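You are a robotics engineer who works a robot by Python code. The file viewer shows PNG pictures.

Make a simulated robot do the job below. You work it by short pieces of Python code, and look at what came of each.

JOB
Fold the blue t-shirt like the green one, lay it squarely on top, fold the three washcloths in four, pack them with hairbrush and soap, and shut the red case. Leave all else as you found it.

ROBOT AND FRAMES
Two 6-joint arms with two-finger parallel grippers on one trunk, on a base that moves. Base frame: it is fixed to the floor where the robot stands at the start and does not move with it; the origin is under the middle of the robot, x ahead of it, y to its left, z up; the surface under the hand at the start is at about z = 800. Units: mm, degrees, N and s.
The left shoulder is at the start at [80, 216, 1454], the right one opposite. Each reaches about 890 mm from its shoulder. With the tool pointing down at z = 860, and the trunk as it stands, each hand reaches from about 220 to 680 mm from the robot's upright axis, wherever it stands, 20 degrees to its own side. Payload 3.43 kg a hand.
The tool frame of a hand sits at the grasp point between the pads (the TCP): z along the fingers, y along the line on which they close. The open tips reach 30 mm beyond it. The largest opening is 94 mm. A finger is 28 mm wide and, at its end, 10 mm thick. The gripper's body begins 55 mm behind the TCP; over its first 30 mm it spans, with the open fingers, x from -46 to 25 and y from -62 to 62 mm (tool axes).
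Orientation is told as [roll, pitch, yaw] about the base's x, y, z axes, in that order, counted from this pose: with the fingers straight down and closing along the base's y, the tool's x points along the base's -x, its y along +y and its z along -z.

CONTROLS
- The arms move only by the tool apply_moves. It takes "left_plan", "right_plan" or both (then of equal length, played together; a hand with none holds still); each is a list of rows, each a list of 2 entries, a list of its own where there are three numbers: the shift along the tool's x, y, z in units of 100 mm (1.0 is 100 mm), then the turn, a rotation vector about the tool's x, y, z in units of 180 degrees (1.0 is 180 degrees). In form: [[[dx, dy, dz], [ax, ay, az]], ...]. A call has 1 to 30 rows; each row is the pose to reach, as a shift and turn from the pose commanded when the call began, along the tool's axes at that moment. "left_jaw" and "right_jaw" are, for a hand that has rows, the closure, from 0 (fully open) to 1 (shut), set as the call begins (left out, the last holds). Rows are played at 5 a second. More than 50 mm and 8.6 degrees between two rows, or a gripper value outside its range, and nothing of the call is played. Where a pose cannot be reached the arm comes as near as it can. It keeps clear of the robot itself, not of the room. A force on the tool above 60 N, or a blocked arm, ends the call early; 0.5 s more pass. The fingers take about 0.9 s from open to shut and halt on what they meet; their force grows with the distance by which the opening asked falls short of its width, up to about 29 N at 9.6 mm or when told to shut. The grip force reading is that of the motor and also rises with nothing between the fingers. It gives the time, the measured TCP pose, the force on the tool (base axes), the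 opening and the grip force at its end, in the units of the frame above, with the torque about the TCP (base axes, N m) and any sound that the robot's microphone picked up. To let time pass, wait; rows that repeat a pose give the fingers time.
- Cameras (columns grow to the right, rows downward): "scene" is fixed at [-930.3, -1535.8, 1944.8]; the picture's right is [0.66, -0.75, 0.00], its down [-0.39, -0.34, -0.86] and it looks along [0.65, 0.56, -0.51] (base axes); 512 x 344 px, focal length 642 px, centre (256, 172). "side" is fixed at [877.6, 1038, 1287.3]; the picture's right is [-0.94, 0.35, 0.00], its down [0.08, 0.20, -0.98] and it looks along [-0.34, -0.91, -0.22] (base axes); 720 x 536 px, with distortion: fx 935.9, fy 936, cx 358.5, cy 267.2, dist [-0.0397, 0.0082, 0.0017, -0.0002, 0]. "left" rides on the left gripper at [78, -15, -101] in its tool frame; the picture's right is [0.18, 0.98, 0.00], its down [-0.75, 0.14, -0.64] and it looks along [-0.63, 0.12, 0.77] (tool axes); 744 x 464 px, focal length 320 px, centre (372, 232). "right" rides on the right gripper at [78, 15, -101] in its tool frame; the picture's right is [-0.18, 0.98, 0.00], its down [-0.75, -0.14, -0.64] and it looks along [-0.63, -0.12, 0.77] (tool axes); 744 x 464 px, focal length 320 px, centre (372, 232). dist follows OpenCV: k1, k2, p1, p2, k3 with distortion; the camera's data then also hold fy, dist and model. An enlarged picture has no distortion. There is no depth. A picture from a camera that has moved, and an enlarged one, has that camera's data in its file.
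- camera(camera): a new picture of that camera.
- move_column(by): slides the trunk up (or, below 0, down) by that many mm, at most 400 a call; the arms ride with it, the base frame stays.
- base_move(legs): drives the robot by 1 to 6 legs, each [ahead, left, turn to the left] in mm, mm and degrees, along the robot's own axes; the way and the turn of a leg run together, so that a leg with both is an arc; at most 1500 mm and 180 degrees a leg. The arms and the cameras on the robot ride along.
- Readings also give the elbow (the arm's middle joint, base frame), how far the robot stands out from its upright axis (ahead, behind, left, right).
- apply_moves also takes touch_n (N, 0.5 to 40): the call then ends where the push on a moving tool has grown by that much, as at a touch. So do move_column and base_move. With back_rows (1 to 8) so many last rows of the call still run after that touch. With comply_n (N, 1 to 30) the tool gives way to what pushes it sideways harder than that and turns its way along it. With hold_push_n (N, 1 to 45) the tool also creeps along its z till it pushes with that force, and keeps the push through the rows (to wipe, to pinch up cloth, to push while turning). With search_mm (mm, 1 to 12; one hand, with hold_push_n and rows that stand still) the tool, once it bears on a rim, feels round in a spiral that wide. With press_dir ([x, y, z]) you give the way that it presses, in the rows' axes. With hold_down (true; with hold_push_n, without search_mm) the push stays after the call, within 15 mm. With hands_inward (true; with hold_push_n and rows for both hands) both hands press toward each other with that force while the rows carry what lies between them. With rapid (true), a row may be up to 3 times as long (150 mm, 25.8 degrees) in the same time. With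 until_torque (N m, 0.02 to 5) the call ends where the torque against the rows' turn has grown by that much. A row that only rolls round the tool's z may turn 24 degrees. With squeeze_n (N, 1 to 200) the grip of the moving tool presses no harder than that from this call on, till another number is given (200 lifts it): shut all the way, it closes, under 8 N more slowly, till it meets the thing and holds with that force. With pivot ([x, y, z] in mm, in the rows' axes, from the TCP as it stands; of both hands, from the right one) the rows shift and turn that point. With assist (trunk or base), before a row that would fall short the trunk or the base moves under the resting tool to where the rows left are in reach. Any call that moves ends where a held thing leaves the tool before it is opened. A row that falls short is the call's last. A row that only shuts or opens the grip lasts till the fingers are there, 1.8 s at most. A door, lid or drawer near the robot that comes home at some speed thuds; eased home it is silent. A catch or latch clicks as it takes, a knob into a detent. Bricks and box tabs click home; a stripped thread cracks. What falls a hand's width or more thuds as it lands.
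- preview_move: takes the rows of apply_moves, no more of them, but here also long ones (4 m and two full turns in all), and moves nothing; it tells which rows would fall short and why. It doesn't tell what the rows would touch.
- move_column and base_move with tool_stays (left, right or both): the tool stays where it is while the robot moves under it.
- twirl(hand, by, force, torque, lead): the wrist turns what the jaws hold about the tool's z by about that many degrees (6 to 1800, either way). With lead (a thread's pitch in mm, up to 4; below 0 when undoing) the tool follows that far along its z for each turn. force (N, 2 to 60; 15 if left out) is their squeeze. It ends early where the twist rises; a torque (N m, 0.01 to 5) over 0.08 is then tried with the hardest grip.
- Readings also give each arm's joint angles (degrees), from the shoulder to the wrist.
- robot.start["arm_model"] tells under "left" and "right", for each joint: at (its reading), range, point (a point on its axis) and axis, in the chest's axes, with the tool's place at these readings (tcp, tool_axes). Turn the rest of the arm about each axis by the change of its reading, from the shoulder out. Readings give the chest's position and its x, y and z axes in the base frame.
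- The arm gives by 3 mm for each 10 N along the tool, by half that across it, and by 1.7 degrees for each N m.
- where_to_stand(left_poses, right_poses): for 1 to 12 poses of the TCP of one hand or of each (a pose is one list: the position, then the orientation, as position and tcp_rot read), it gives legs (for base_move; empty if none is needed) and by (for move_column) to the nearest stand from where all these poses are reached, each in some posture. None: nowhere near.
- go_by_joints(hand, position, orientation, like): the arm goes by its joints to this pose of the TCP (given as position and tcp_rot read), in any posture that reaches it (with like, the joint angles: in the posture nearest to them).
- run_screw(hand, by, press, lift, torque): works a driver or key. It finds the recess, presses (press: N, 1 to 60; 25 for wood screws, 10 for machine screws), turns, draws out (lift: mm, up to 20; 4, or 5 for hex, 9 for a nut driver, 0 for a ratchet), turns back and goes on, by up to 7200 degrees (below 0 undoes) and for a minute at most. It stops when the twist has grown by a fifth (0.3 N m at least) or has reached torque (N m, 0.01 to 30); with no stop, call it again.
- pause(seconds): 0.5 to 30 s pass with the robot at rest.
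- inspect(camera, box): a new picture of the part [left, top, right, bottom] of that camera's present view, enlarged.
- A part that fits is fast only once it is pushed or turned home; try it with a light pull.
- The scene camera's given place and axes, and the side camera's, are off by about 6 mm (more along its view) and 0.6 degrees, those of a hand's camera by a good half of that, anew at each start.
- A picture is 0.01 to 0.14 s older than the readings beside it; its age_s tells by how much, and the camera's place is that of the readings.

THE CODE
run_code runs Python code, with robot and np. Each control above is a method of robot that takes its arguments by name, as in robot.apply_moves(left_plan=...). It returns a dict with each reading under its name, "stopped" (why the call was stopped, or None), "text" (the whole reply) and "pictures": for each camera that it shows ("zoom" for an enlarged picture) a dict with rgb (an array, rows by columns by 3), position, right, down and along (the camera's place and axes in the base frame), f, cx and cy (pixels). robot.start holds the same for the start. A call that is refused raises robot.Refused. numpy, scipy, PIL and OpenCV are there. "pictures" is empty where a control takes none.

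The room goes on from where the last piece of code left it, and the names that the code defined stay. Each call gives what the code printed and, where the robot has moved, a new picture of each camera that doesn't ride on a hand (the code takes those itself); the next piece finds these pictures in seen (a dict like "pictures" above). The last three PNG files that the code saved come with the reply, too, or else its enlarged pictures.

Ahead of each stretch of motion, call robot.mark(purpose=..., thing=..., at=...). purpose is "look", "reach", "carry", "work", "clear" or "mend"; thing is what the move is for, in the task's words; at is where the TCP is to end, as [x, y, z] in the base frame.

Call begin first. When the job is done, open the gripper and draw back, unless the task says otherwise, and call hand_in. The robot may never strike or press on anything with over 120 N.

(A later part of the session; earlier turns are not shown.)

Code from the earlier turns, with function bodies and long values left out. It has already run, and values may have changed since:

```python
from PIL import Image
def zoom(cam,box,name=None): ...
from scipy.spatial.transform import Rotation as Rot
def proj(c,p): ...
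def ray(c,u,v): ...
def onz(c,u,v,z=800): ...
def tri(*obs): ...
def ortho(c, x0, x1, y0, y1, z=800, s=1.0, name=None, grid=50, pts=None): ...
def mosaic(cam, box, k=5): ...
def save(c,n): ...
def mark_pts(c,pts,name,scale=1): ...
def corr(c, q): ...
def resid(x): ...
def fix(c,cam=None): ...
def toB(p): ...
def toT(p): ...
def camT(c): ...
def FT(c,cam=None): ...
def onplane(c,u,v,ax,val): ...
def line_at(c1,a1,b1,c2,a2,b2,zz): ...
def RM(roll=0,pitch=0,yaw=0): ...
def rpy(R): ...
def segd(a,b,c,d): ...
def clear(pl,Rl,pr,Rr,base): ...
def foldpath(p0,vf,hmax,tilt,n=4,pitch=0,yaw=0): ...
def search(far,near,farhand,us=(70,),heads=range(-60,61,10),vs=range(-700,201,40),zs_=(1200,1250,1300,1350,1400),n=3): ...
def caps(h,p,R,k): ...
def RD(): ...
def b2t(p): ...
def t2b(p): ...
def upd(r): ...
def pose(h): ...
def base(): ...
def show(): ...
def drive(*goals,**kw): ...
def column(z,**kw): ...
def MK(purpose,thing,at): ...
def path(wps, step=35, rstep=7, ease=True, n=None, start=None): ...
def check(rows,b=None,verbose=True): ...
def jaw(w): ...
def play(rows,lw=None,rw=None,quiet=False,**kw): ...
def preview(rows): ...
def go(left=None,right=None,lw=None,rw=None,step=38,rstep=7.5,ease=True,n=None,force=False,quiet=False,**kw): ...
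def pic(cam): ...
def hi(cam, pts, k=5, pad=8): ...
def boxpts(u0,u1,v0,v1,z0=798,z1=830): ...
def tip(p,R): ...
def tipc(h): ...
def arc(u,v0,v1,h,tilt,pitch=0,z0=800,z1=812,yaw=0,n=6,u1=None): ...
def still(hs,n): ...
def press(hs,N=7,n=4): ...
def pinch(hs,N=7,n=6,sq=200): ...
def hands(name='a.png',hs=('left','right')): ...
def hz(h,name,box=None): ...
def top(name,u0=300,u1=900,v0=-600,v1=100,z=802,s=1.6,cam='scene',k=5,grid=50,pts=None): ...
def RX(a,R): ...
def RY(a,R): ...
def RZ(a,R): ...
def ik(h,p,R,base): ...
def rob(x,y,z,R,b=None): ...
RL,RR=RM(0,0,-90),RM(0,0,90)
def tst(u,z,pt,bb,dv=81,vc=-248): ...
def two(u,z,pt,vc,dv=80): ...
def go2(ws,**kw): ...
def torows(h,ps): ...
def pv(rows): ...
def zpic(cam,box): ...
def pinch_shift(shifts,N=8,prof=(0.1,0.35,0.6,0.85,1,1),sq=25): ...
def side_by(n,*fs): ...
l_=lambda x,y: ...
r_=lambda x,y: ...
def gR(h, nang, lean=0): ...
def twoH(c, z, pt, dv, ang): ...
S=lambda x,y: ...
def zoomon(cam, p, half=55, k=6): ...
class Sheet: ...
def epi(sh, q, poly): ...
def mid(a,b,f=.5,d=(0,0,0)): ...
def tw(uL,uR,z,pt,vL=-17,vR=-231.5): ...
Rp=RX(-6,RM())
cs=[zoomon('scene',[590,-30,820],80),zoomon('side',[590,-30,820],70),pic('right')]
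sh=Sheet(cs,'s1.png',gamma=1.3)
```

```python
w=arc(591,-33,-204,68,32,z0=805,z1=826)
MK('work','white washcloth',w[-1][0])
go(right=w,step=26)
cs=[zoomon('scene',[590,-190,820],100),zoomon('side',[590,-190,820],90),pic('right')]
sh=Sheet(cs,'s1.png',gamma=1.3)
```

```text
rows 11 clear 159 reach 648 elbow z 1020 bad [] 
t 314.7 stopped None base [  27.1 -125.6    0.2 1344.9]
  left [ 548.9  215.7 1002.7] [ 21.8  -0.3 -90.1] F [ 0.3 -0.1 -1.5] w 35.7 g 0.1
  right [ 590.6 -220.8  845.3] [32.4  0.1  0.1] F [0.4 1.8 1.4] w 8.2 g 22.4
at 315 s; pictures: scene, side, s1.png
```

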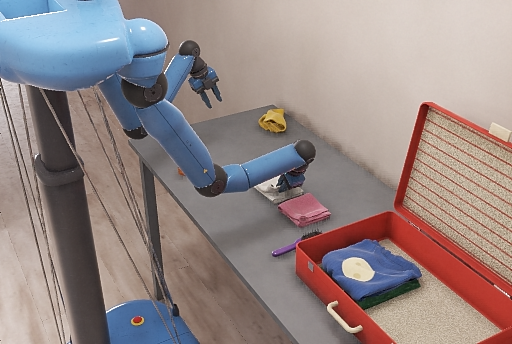

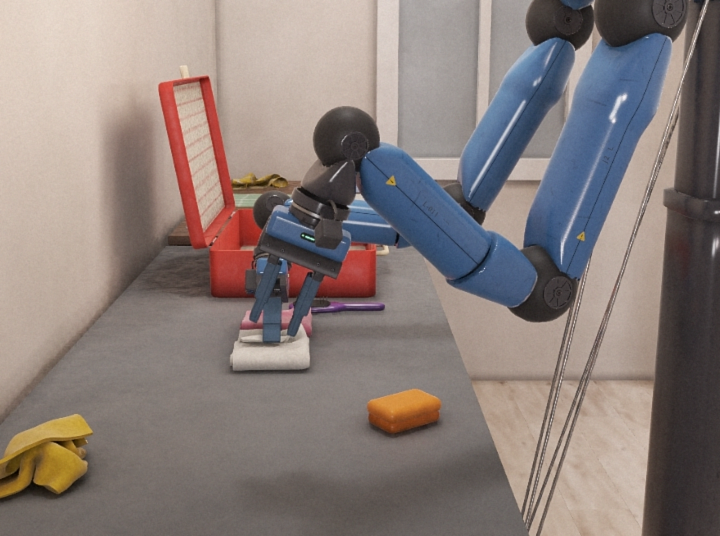

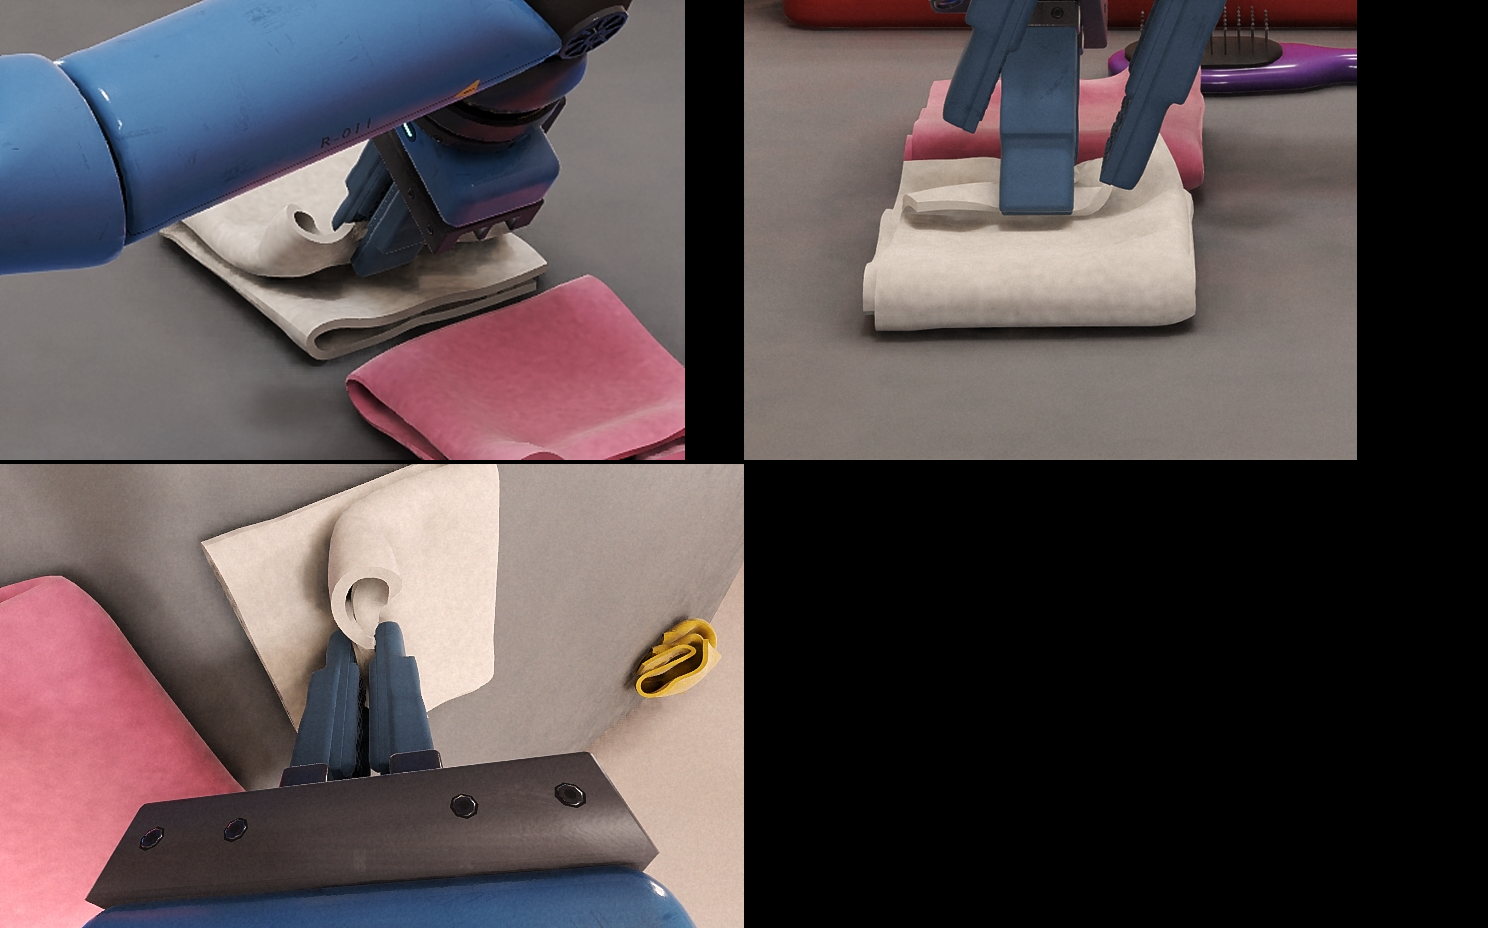

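```python
MK('clear','white washcloth',[591,-250,915])
go(right=[tip([591,-207,827],RX(26,RM())),tip([591,-226,829],RX(16,RM())),tip([591,-246,838],RX(10,RM())),tip([591,-248,890],RX(4,RM()))],step=13,rstep=6,rw=40)
cs=[zoomon('scene',[590,-190,820],100),zoomon('side',[590,-190,820],90),pic('right')]
sh=Sheet(cs,'s1.png',gamma=1.3)
```

```text
rows 10 clear 322 reach 578 elbow z 1020 bad [(9, 'right', ['q6'], array([   9.,   24.,   89.,    4., -113.,  -11.]))] 
Traceback (most recent call last):
  File "code125", line 2, in <module>
    go(right=[tip([591,-207,827],RX(26,RM())),tip([591,-226,829],RX(16,RM())),tip([591,-246,838],RX(10,RM())),tip([591,-248,890],RX(4,RM()))],step=13,rstep=6,rw=40)
    ~~^^^^^^^^^^^^^^^^^^^^^^^^^^^^^^^^^^^^^^^^^^^^^^^^^^^^^^^^^^^^^^^^^^^^^^^^^^^^^^^^^^^^^^^^^^^^^^^^^^^^^^^^^^^^^^^^^^^^^^^^^^^^^^^^^^^^^^^^^^^^^^^^^^^^^^^^^^^^^^
  File "code15", line 84, in go
    if (bad or mc<0) and not force: raise RuntimeError('path not ok %s %s'%(mc,bad[:3]))
                                    ^^^^^^^^^^^^^^^^^^^^^^^^^^^^^^^^^^^^^^^^^^^^^^^^^^^^
RuntimeError: path not ok 322.110854210029 [(9, 'right', ['q6'], array([   9.,   24.,   89.,    4., -113.,  -11.]))]
at 315 s; pictures: none, as the robot has not moved
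```

```python
go(right=[tip([591,-207,827],RX(26,RM())),tip([591,-226,829],RX(16,RM())),tip([591,-246,838],RX(10,RM(0,-2,0))),tip([595,-248,890],RX(4,RM(0,-12,0)))],step=13,rstep=6,rw=40)
cs=[zoomon('scene',[590,-190,820],100),zoomon('side',[590,-190,820],90),pic('right')]
sh=Sheet(cs,'s1.png',gamma=1.3)
```

```text
rows 10 clear 322 reach 578 elbow z 1011 bad [] 
t 317.2 stopped None base [  27.1 -125.6    0.2 1344.9]
  left [ 549.   215.8 1002.7] [ 21.8  -0.3 -90.1] F [ 0.3 -0.1 -1.5] w 35.7 g 0.0
  right [ 588.9 -249.7  919.7] [  4.  -11.6  -0.8] F [-0.1  1.  -1.8] w 40.4 g 0.2
at 317 s; pictures: scene, side, s1.png
```

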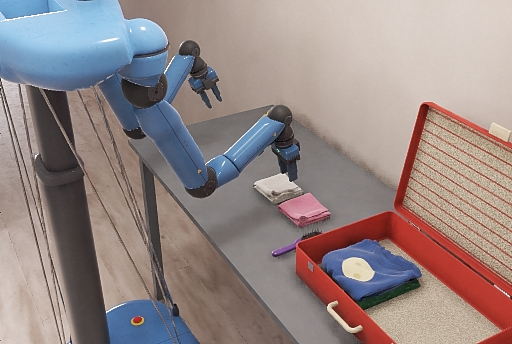

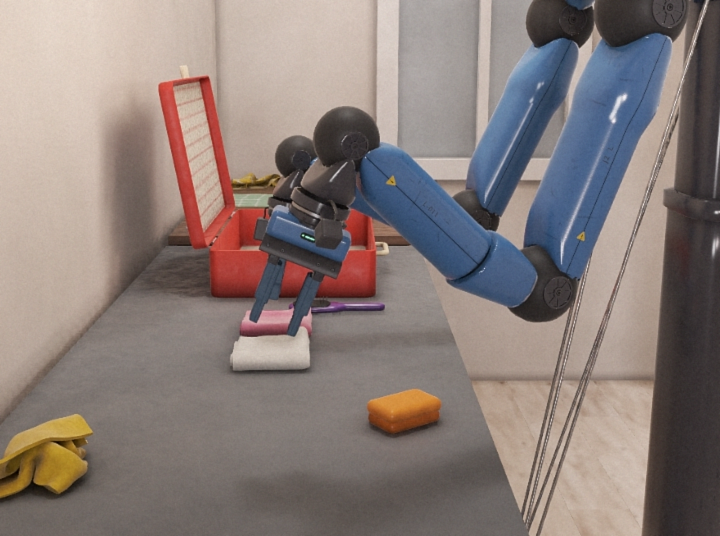

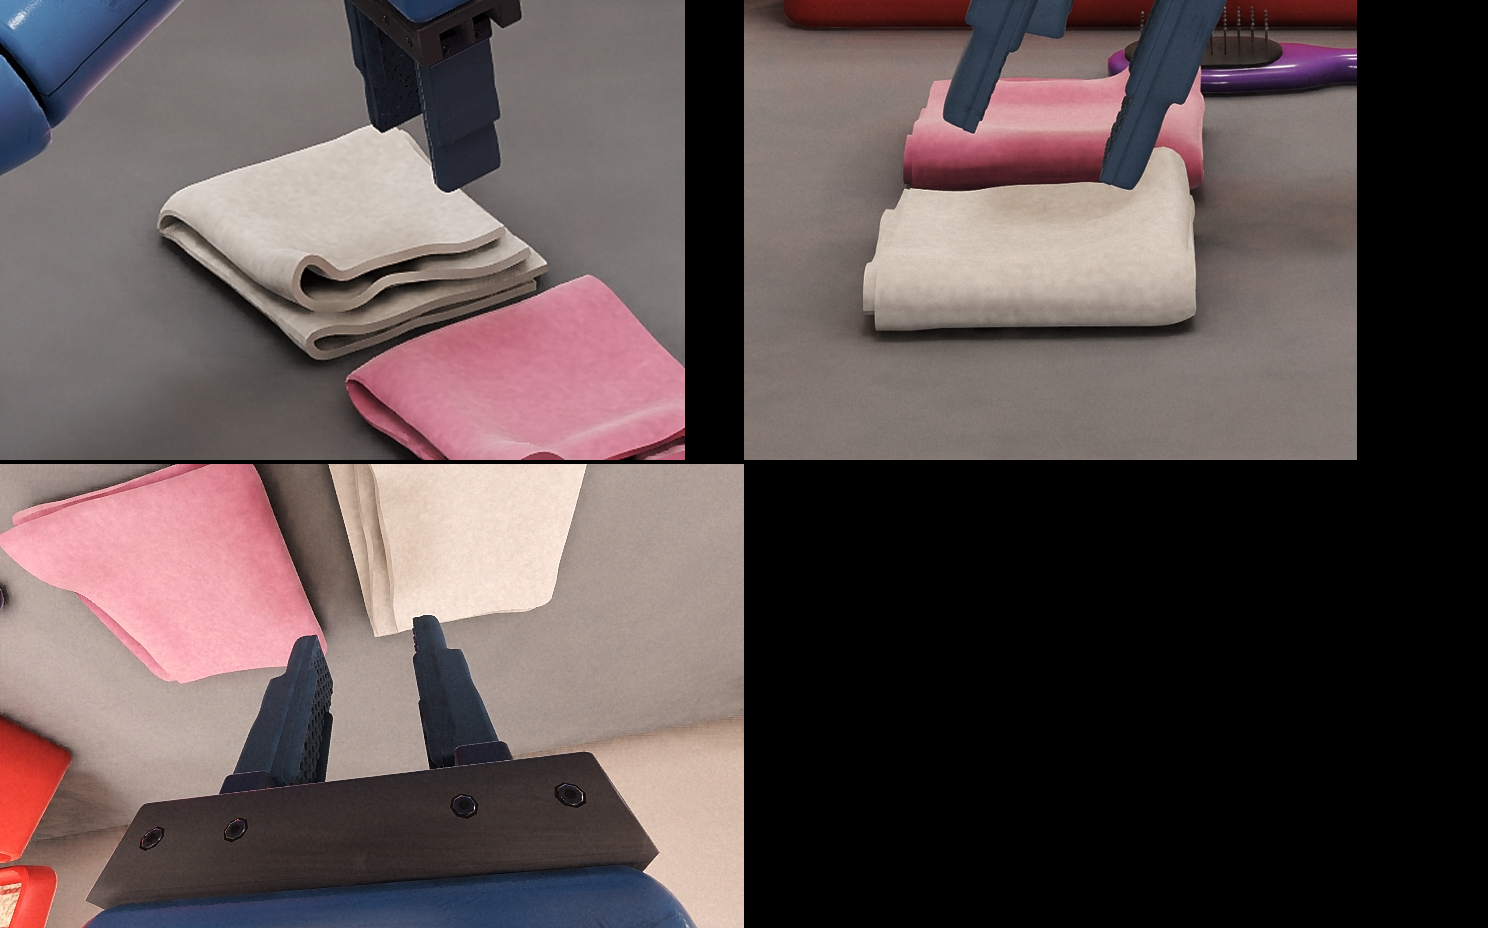

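```python
z1=zoomon('scene',[640,-240,815],35);z2=zpic('right',[330,100,450,190])
sh=Sheet([z1,z2,zoomon('scene',[830,270,820],110),zoomon('side',[830,270,820],90)],'s1.png',gamma=1.3)
```

```text
at 317 s; pictures: s1.png
```

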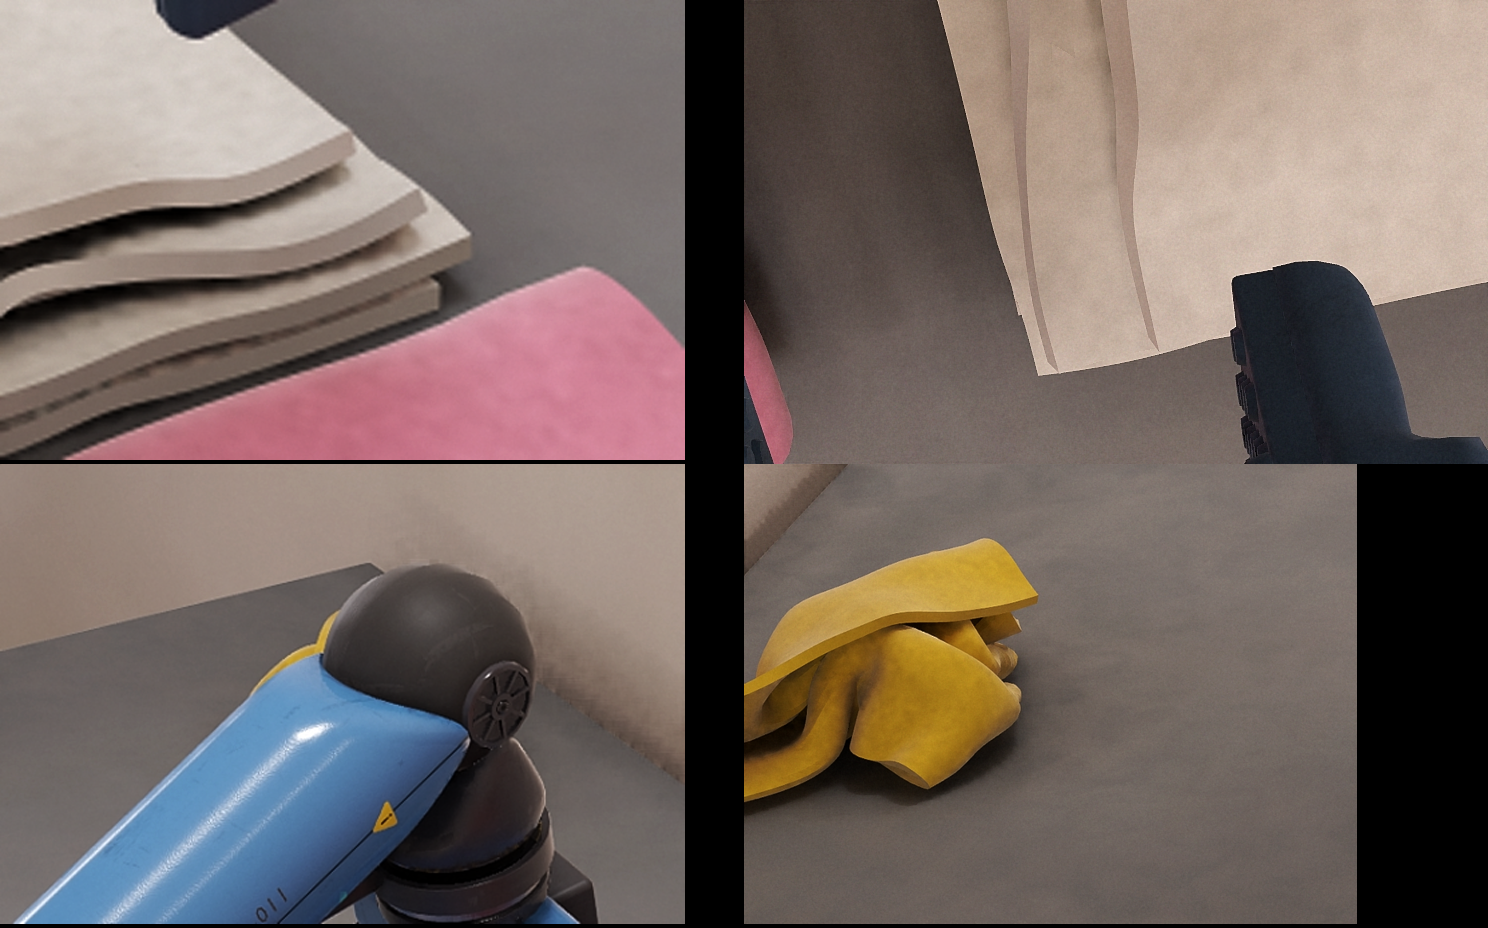

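```python
for a,b in [((351,131),(1160,351)),((420,189),(1058,372)),((469,234),(1038,376)),((434,279),(1019,316))]: print(sh.tri(a,b))
cl=pic('left');Image.fromarray(cl['rgb']).save('a.png')
```

```text
(array([ 646.4, -230.1,  824.6]), [1.6, 1.6])
(array([ 650. , -244.5,  820.4]), [1.7, 1.7])
(array([ 657.4, -247.7,  811.7]), [1.6, 1.6])
(array([ 650.3, -248.7,  806.2]), [1.7, 1.7])
at 317 s; pictures: a.png
```

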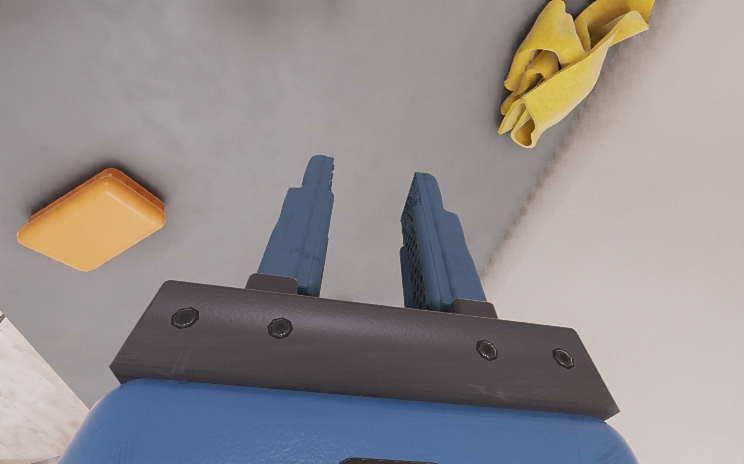

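```python
zl=zpic('left',[440,0,690,156]);zs=zoomon('side',[815,240,830],65)
sh=Sheet([zl,zs],'s1.png',gamma=1.0)
```

```text
at 317 s; pictures: s1.png
```

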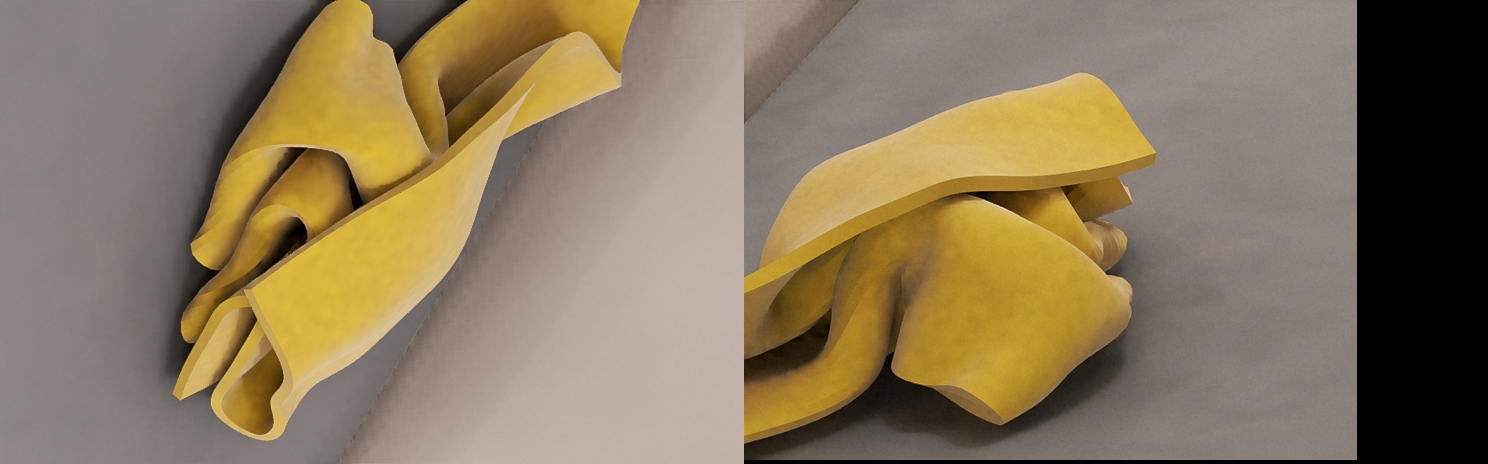

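```python
print('C',sh.tri((251,290),(1155,153)))
e1=[(251,290),(310,245),(370,205),(435,165),(490,125),(532,87)]
for q in [(1100,167),(1040,176),(970,177),(900,197),(820,236),(750,273)]: print('e1',q,sh.curve(q,e1))
e2=[(251,290),(275,330),(293,370),(290,400),(284,425)]
for q in [(1135,122),(1112,92),(1088,74)]: print('e2',q,sh.curve(q,e2))
print('low corner',sh.tri((177,398),(1131,201)))
print('roll a',sh.tri((182,328),(1127,240)),'roll b',sh.tri((192,245),(1131,290)))
print('lobe',sh.tri((350,0),(1003,423)))
ridge=[(230,165),(260,147),(300,145),(340,152),(360,190)]
for q in [(1100,265),(1060,238),(1010,210),(970,196)]: print('ridge',q,sh.curve(q,ridge))
```

```text
C (array([777.6, 224.1, 844.7]), [0.3, 0.3])
e1 (1100, 167) (array([789.3, 235.1, 845. ]), [0.0, 0.0])
e1 (1040, 176) (array([801.1, 249.5, 848.7]), [0.0, 0.0])
e1 (970, 177) (array([814. , 266.3, 855.6]), [0.1, 0.1])
e1 (900, 197) (array([828.6, 278. , 855.1]), [0.1, 0.1])
e1 (820, 236) (array([846.7, 287. , 848.2]), [0.0, 0.0])
e1 (750, 273) (array([863.5, 291.6, 839.7]), [0.4, 0.4])
e2 (1135, 122) (array([784.2, 217.7, 850.8]), [0.1, 0.1])
e2 (1112, 92) (array([792.4, 209.4, 856.2]), [0.1, 0.1])
e2 (1088, 74) (array([801.6, 200. , 857.9]), [0.0, 0.0])
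low corner (array([802.1, 170.8, 809.4]), [2.7, 2.7])
roll a (array([794.8, 196.7, 806.9]), [0.1, 0.1]) roll b (array([785.7, 225.5, 804.4]), [0.5, 0.5])
lobe (array([800.1, 302.8, 806.2]), [3.3, 3.3])
ridge (1100, 265) (array([782.3, 264.1, 829.7]), [0.0, 0.0])
ridge (1060, 238) (array([791.8, 265.6, 837.9]), [0.1, 0.1])
ridge (1010, 210) (array([807.4, 256.7, 842.1]), [0.0, 0.0])
ridge (970, 196) (array([815.5, 255.4, 841.6]), [4.7, 4.7])
at 317 s; pictures: none, as the robot has not moved
```

```python
MK('reach','yellow washcloth',[612,400,1003])
drive((90,60,0))
zl=pic('left');zr=pic('right');zs=zoomon('side',[815,240,830],65);zc=zoomon('scene',[700,100,850],250)
sh=Sheet([zl,zs,zr,zc],'s1.png',pts=tipc('right')[:2]+tipc('left')[:2]+[[777.6,224.1,844.7]])
```

```text
t 319.0 stopped None base [  91.7   57.5   -0.4 1345. ]
  left [ 613.6  393.7 1004.5] [ 22.    0.2 -90.4] F [0.1 0.5 0. ] w 35.7 g 0.0
  right [650.8 -71.3 919.5] [  4.2 -12.1  -1.1] F [-0.7  3.5 -0.8] w 40.4 g 0.0
at 319 s; pictures: scene, side, s1.png
```

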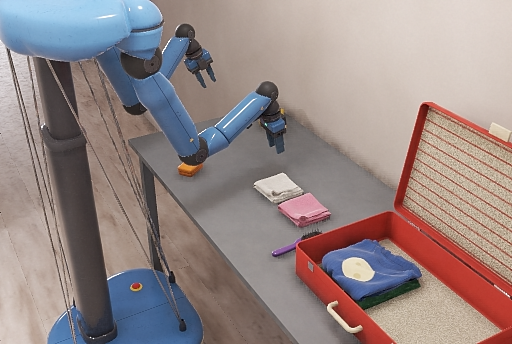

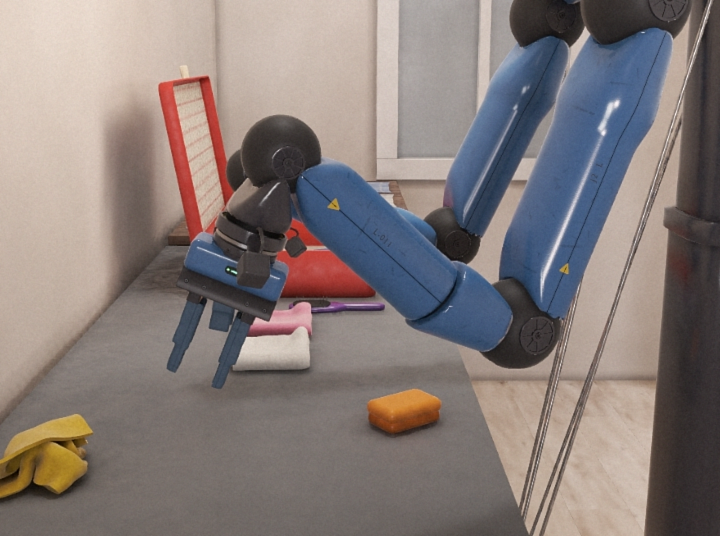

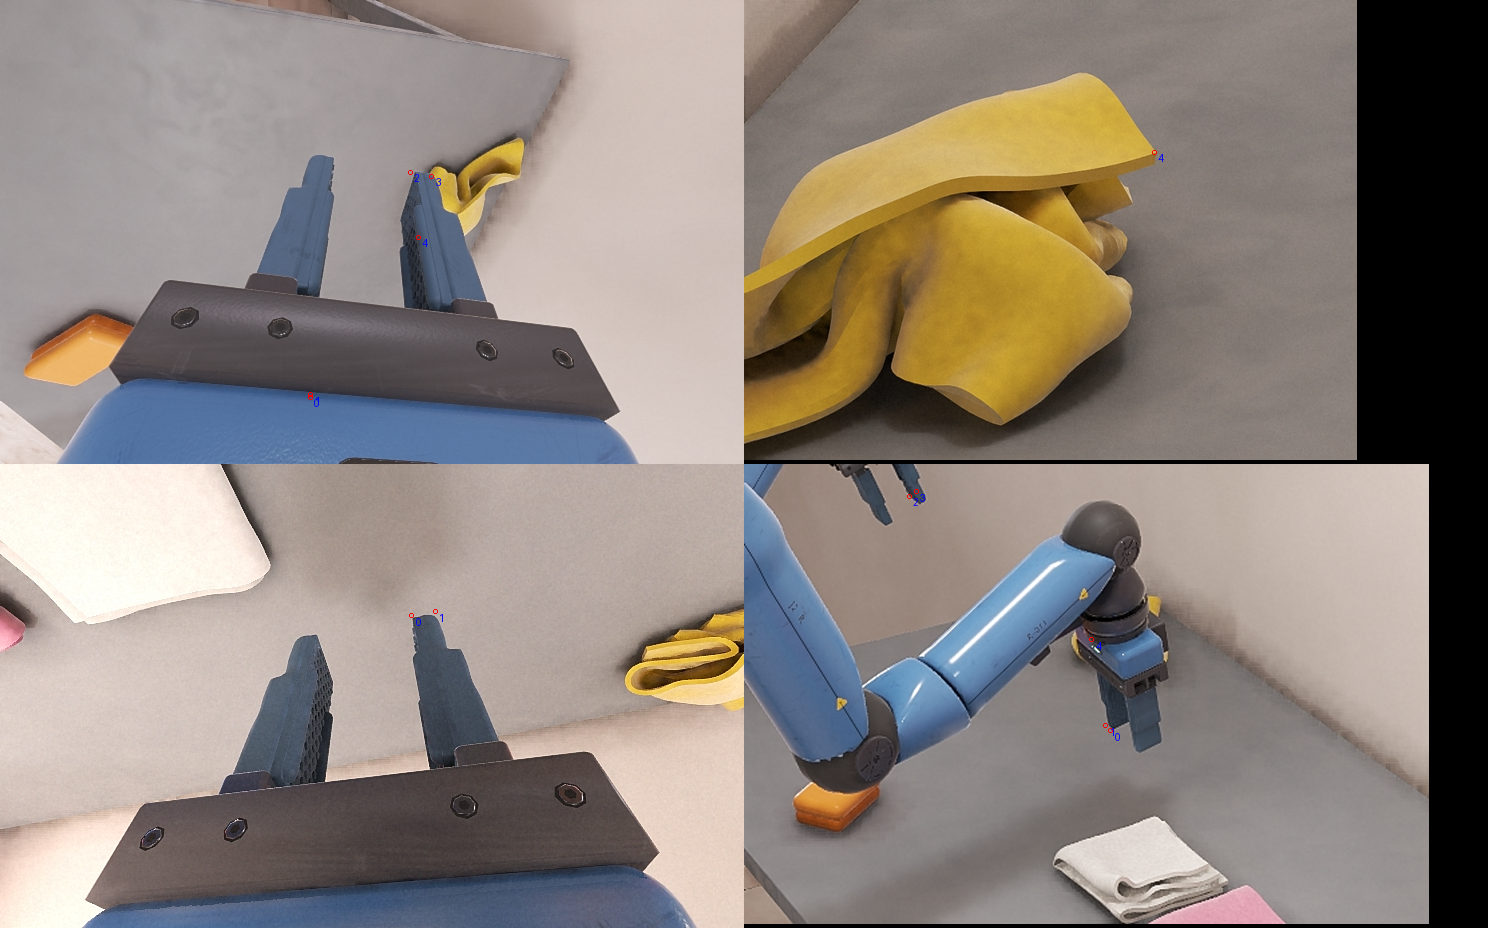

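```python
C=np.array([777.6,224.1,844.7]);e1=np.array([.66,.74,.08]);e2=np.array([.66,-.66,.37])
def rollz(R,a): return R@Rot.from_euler('z',a,degrees=True).as_matrix()
Ry=rollz(gR('left',42,67),-12)
F=C+26*e1+15*e2-[0,0,5]
hz_=np.array([np.cos(np.radians(45)),np.sin(np.radians(45)),0])
fin=F+15*Ry[:,1];ent=fin-30*hz_-[0,0,7];pre=fin-62*hz_-[0,0,3]
Rpark=tip([560,-190,1040],RM(0,-40,20))
rows=path({'left':[tip([690,270,925],rollz(gR('left',22,46),-6)),tip(pre,Ry),tip(ent,Ry),tip(fin,Ry)],'right':[tip([610,-150,985],RM(2,-28,10)),Rpark,Rpark,Rpark]},38,7.5)
print(check(rows),pv(rows));print(pre,ent,fin)
p,R=tip(fin,Ry)
print('lowest body',min((p+R@[x,y,z])[2] for x in(-46,25) for y in(-62,62) for z in(-55,-85)),'cam',(p+R@[78,-15,-101]).round())
```

```text
rows 12 clear 205 reach 640 elbow z 984 bad [] 
every row is in reach
(np.float64(205.00959900143852), []) True
[762.99294652 195.75305968 857.83584421] [785.62036352 218.38047668 853.83584421] [806.83356695 239.59368011 860.83584421]
lowest body 833.4392410575956 cam [659. 205. 884.]
at 319 s; pictures: scene, side
```

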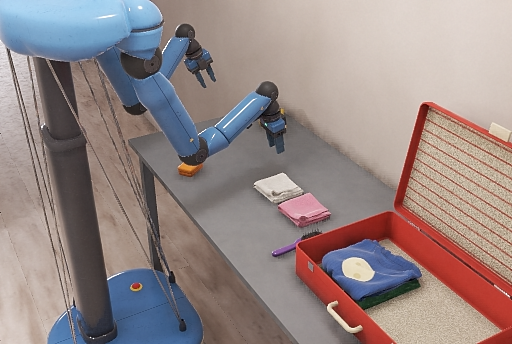

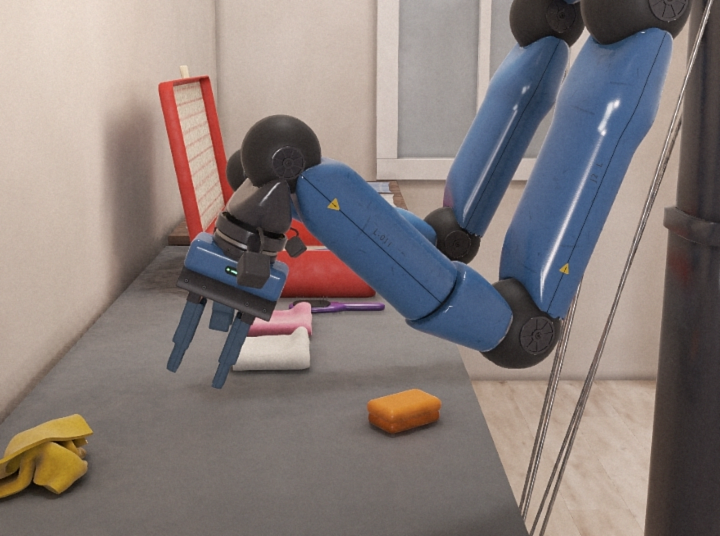

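```python
MK('reach','yellow washcloth',tip(pre,Ry)[0])
go(left=[tip([680,255,915],rollz(gR('left',24,48),-7)),tip(pre,Ry)],right=[tip([605,-150,985],RM(2,-28,10)),Rpark],lw=30)
cs=[zoomon('scene',[790,225,840],55),zoomon('side',[790,225,840],50),zpic('left',[250,90,530,265]),pic('left')]
sh=Sheet(cs,'s1.png',pts=tipc('left')+[C])
```

```text
rows 11 clear 201 reach 624 elbow z 984 bad [] 
t 321.6 stopped None base [  91.8   57.4   -0.4 1344.9]
  left [743.1 179.3 868.5] [ 66.5 -11.2 -43.5] F [ 0.  -0.4 -1.5] w 29.7 g 0.1
  right [ 542.8 -193.  1063.2] [ -0.2 -40.   19.8] F [ 1.1  2.  -0.7] w 40.4 g 0.1
at 322 s; pictures: scene, side, s1.png
```

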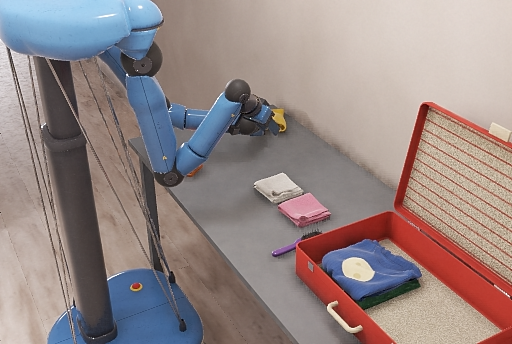

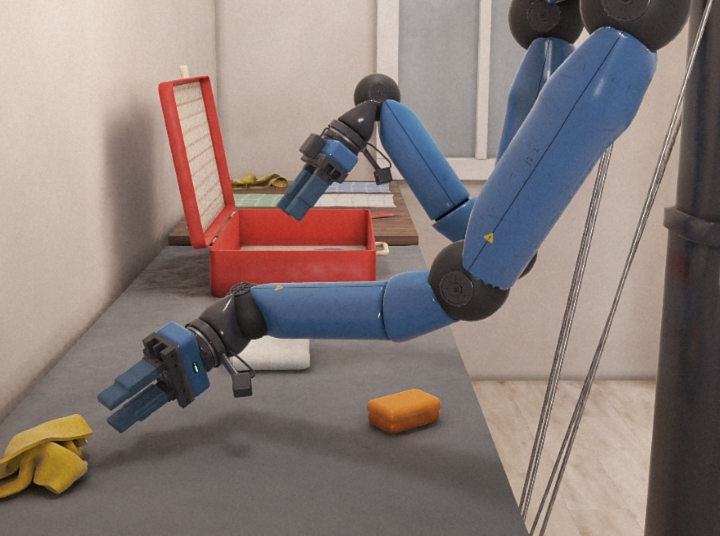

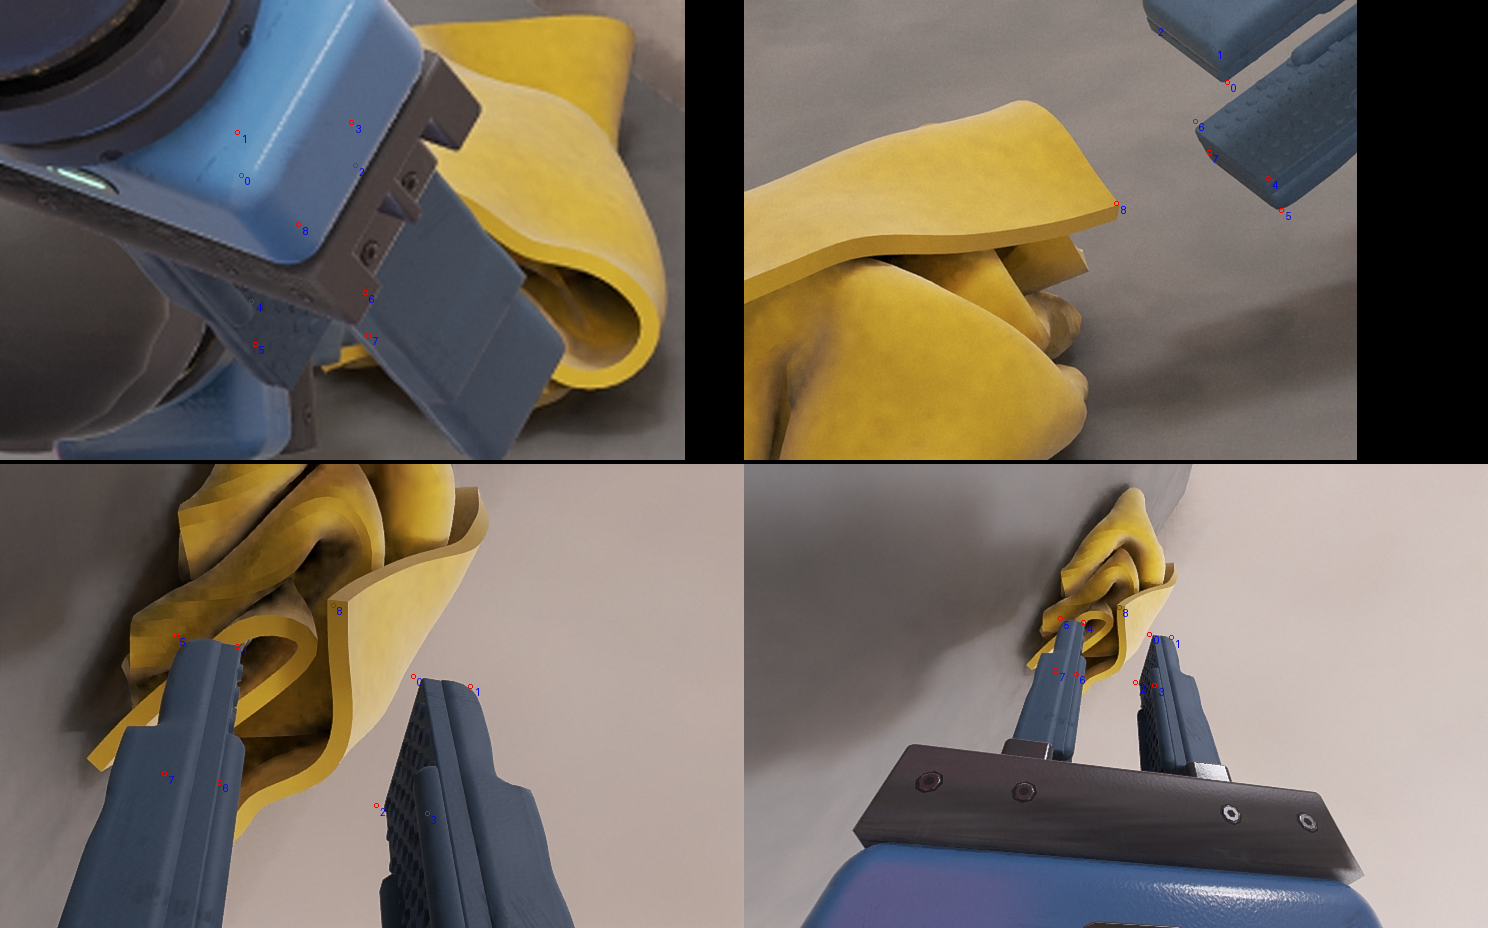

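```python
MK('reach','yellow washcloth',tip(fin,Ry)[0])
go(left=[tip(ent,Ry),tip(fin+[0,0,1],Ry)],step=14)
cs=[zoomon('side',[800,235,845],50),zpic('left',[250,90,530,265])]
sh=Sheet(cs,'s1.png')
```

```text
rows 6 clear 207 reach 639 elbow z 1025 bad [] 
t 323.2 stopped None base [  91.7   57.5   -0.4 1344.9]
  left [786.  221.9 873.6] [ 66.4 -11.2 -43. ] F [-0.7 -1.7 -0.8] w 29.7 g 0.0
  right [ 542.8 -193.2 1063.7] [ -0.2 -40.   20.2] F [ 0.4  1.6 -0.7] w 40.4 g 0.0
at 323 s; pictures: scene, side, s1.png
```

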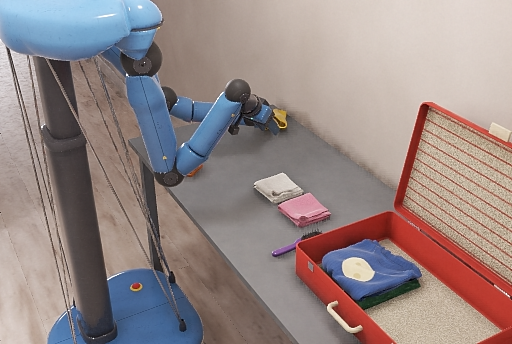

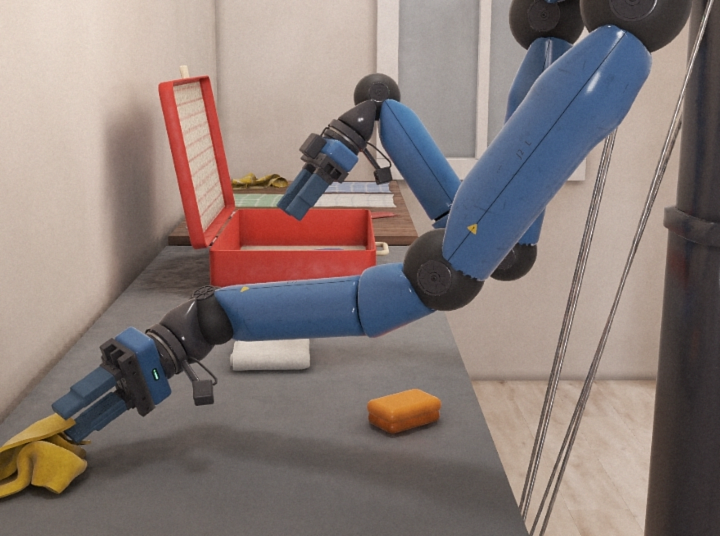

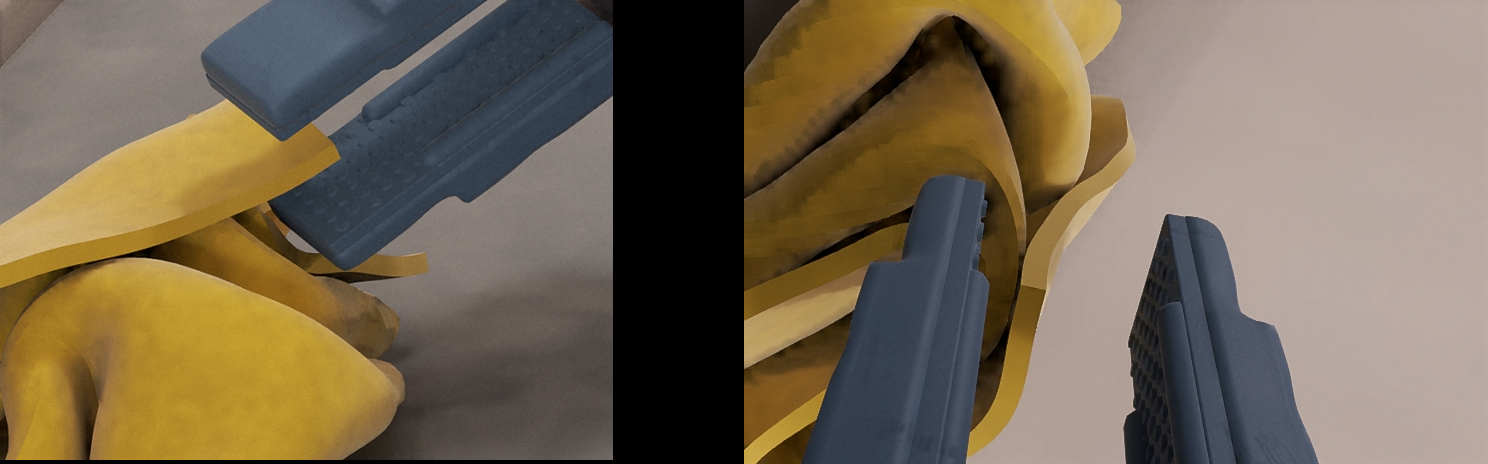

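```python
p,R=pose('left')
for nm,a,b in [('C top',(333,143),(1046,290)),('C bot',(340,158),(1022,287)),('finger',(340,258),(984,182))]:
    q,e=sh.tri(a,b);print(nm,q,e,(R.T@(q-p)).round(1))
e1p=[(1046,290),(1052,258),(1075,225),(1105,190),(1130,160),(1135,145)]
for q in [(290,170),(230,200),(160,228),(90,243)]:
    r=sh.curve(q,e1p);print(q,r,(R.T@(r[0]-p)).round(1))
e2p=[(1046,290),(1035,340),(1020,390),(1000,430),(975,455)]
for q in [(315,122)]:
    r=sh.curve(q,e2p);print(q,r,(R.T@(r[0]-p)).round(1))
cs2=[zoomon('scene',[810,220,845],45),zpic('left',[300,130,460,230])];Sheet(cs2,'s2.png',gamma=.7)
```

```text
C top [795.1 234.6 863.9] [0.4, 0.4] [ 3.8 -2.2 17.8]
C bot [794.4 232.9 860.2] [0.7, 0.7] [ 3.9 -6.3 17.8]
finger [792.7 244.6 844.4] [2.2, 2.2] [ 16.  -15.9  30. ]
(290, 170) (array([801.4, 244. , 861.3]), [0.0, 0.0]) [ 6.1  0.3 28.9]
(230, 200) (array([808.9, 260.3, 861.6]), [0.0, 0.0]) [11.6  8.4 44. ]
(160, 228) (array([819.7, 271.2, 860.1]), [0.0, 0.0]) [11.4 13.1 58.7]
(90, 243) (array([832.8, 274.7, 858.4]), [0.0, 0.0]) [ 4.7 14.9 70.4]
(315, 122) (array([800.2, 229.2, 865.8]), [0.0, 0.0]) [-3.8 -2.  17.2]
at 323 s; pictures: s2.png
```

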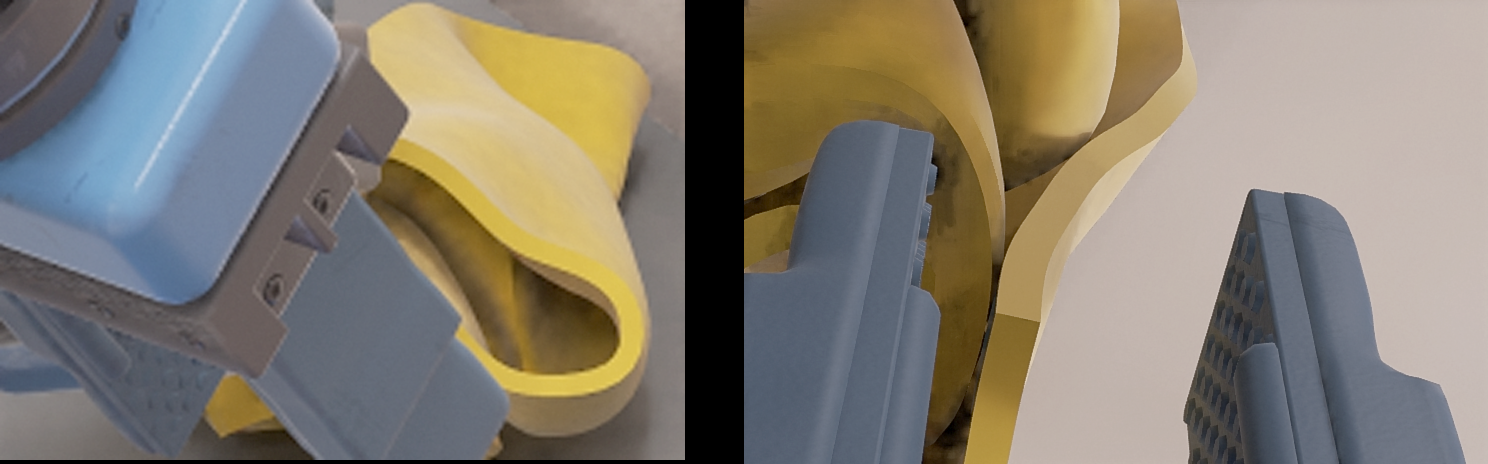

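```python
t0=p+30*R[:,2];print(t0)
MK('mend','yellow washcloth',tip(t0-14*hz_+[0,0,9],Ry)[0])
go(left=[tip(t0-11*hz_+[0,0,2],Ry),tip(t0-14*hz_+[0,0,9],Ry)],step=8)
cs=[zoomon('side',[800,235,850],45),zpic('left',[270,100,490,237])]
sh=Sheet(cs,'s1.png',gamma=.8)
```

```text
[806.4547692  240.44791589 861.81826658]
rows 4 clear 235 reach 637 elbow z 1032 bad [] 
t 324.4 stopped None base [  91.7   57.5   -0.4 1344.9]
  left [776.5 211.6 882.5] [ 66.2 -10.7 -43.1] F [-0.5 -1.2 -1.6] w 29.7 g 0.2
  right [ 542.8 -193.1 1063.8] [ -0.2 -40.   20.2] F [ 0.4  1.4 -0.6] w 40.4 g 0.1
at 324 s; pictures: scene, side, s1.png
```

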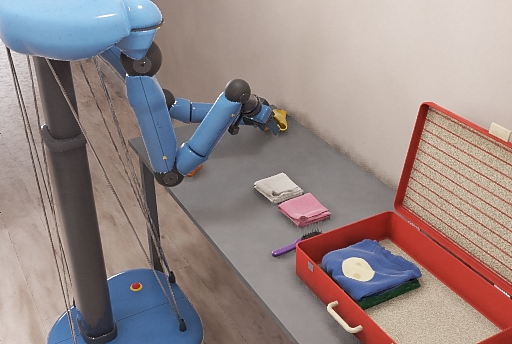

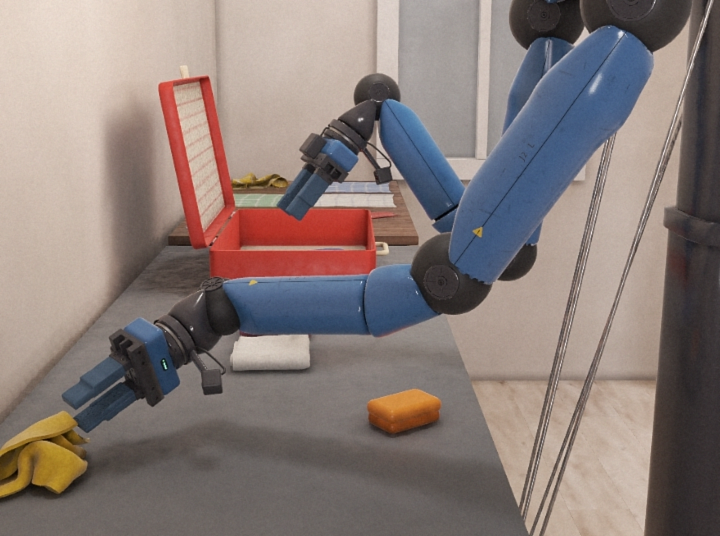

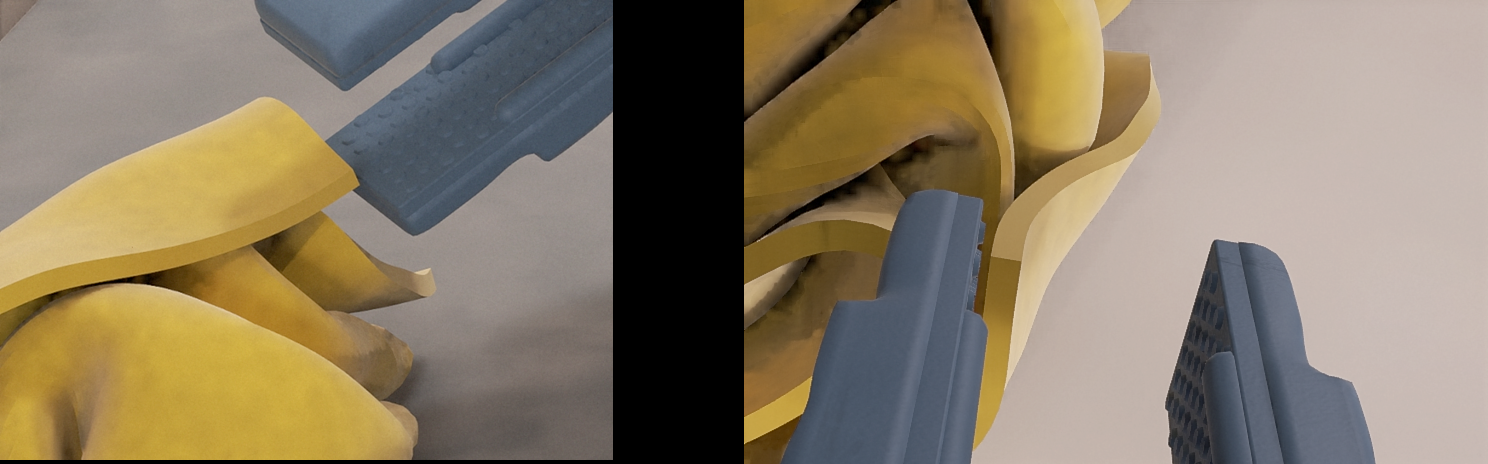

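```python
p,R=pose('left')
for nm,a,b in [('C top',(354,171),(1021,260)),('C bot',(359,186),(991,257)),('finger',(412,222),(981,197))]:
    q,e=sh.tri(a,b);print(nm,q,e,(R.T@(q-p)).round(1))
e1p=[(1021,260),(1028,225),(1060,190),(1100,168),(1140,145),(1160,110)]
for q in [(300,200),(230,228),(160,249),(80,260)]:
    r=sh.curve(q,e1p);print('e1',q,r,(R.T@(r[0]-p)).round(1))
e2p=[(1021,260),(1014,320),(1007,380),(995,420),(978,450)]
for q in [(325,142),(298,114),(272,98)]:
    r=sh.curve(q,e2p);print('e2',q,r,(R.T@(r[0]-p)).round(1))
ret=[(750,250),(800,228),(850,220),(892,232)]
for q in [(385,262),(350,235),(322,212)]:
    r=sh.curve(q,ret);print('ret',q,r,(R.T@(r[0]-p)).round(1))
print(np.round(tipc('left'),1))
```

```text
C top [793.1 231.8 860.9] [1.1, 1.1] [ 5.7 -8.6 32.3]
C bot [792.9 230.  857.2] [1.1, 1.1] [  5.3 -12.7  32.5]
finger [782.5 234.3 853.1] [2.5, 2.5] [ 16.4 -16.2  29.7]
e1 (300, 200) (array([799.5, 244.3, 859.4]), [0.2, 0.2]) [ 9.8 -3.9 44.9]
e1 (230, 228) (array([811.7, 248.3, 856.1]), [0.7, 0.7]) [ 4.3 -3.3 57. ]
e1 (160, 249) (array([824.1, 250.6, 852.9]), [0.7, 0.7]) [-2.5 -3.4 68.1]
e1 (80, 260) (array([839.9, 247.7, 848.7]), [0.0, 0.0]) [-15.   -6.   78.7]
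e2 (325, 142) (array([799.6, 226.6, 863.5]), [0.0, 0.0]) [-3.  -7.4 32.5]
e2 (298, 114) (array([806.6, 219.3, 866.2]), [0.1, 0.1]) [-13.4  -6.9  31.6]
e2 (272, 98) (array([813.2, 213.3, 867.1]), [0.0, 0.0]) [-22.3  -7.6  32.1]
ret (385, 262) (array([791.4, 221.2, 836.9]), [0.0, 0.0]) [  4.2 -34.8  34.1]
ret (350, 235) (array([796.2, 225.9, 844.1]), [0.3, 0.3]) [  2.6 -25.7  37.4]
ret (322, 212) (array([800.4, 225.7, 845.7]), [3.3, 3.3]) [ -0.8 -23.7  39.5]
[[789.1 245.6 881.4]
 [790.7 249.7 890.3]
 [809.2 226.8 886.6]
 [810.7 230.9 895.5]
 [784.6 233.4 854.7]
 [783.1 229.3 845.7]
 [804.7 214.6 859.9]
 [803.2 210.5 850.9]]
at 324 s; pictures: none, as the robot has not moved
```

```python
t0=p+30*R[:,2];xr=-R[:,0]
t1_=t0+9*hz_+2*xr+[0,0,-1];t2_=t0+29*hz_+6*xr+[0,0,3]
MK('reach','yellow washcloth',tip(t2_,Ry)[0])
go(left=[tip(t1_,Ry),tip(t2_,Ry)],step=9)
cs=[zoomon('side',[805,240,855],45),zpic('left',[270,100,490,237])]
sh=Sheet(cs,'s1.png',gamma=.8)
```

```text
rows 5 clear 237 reach 641 elbow z 1035 bad [] 
t 325.7 stopped None base [  91.7   57.5   -0.4 1344.9]
  left [801.3 228.  886.4] [ 66.9 -11.  -43.1] F [-1.  -2.5 -1.4] w 29.7 g 0.0
  right [ 543.  -193.  1063.7] [ -0.2 -39.9  20.2] F [ 0.3  1.6 -0.6] w 40.4 g 0.1
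at 326 s; pictures: scene, side, s1.png
```

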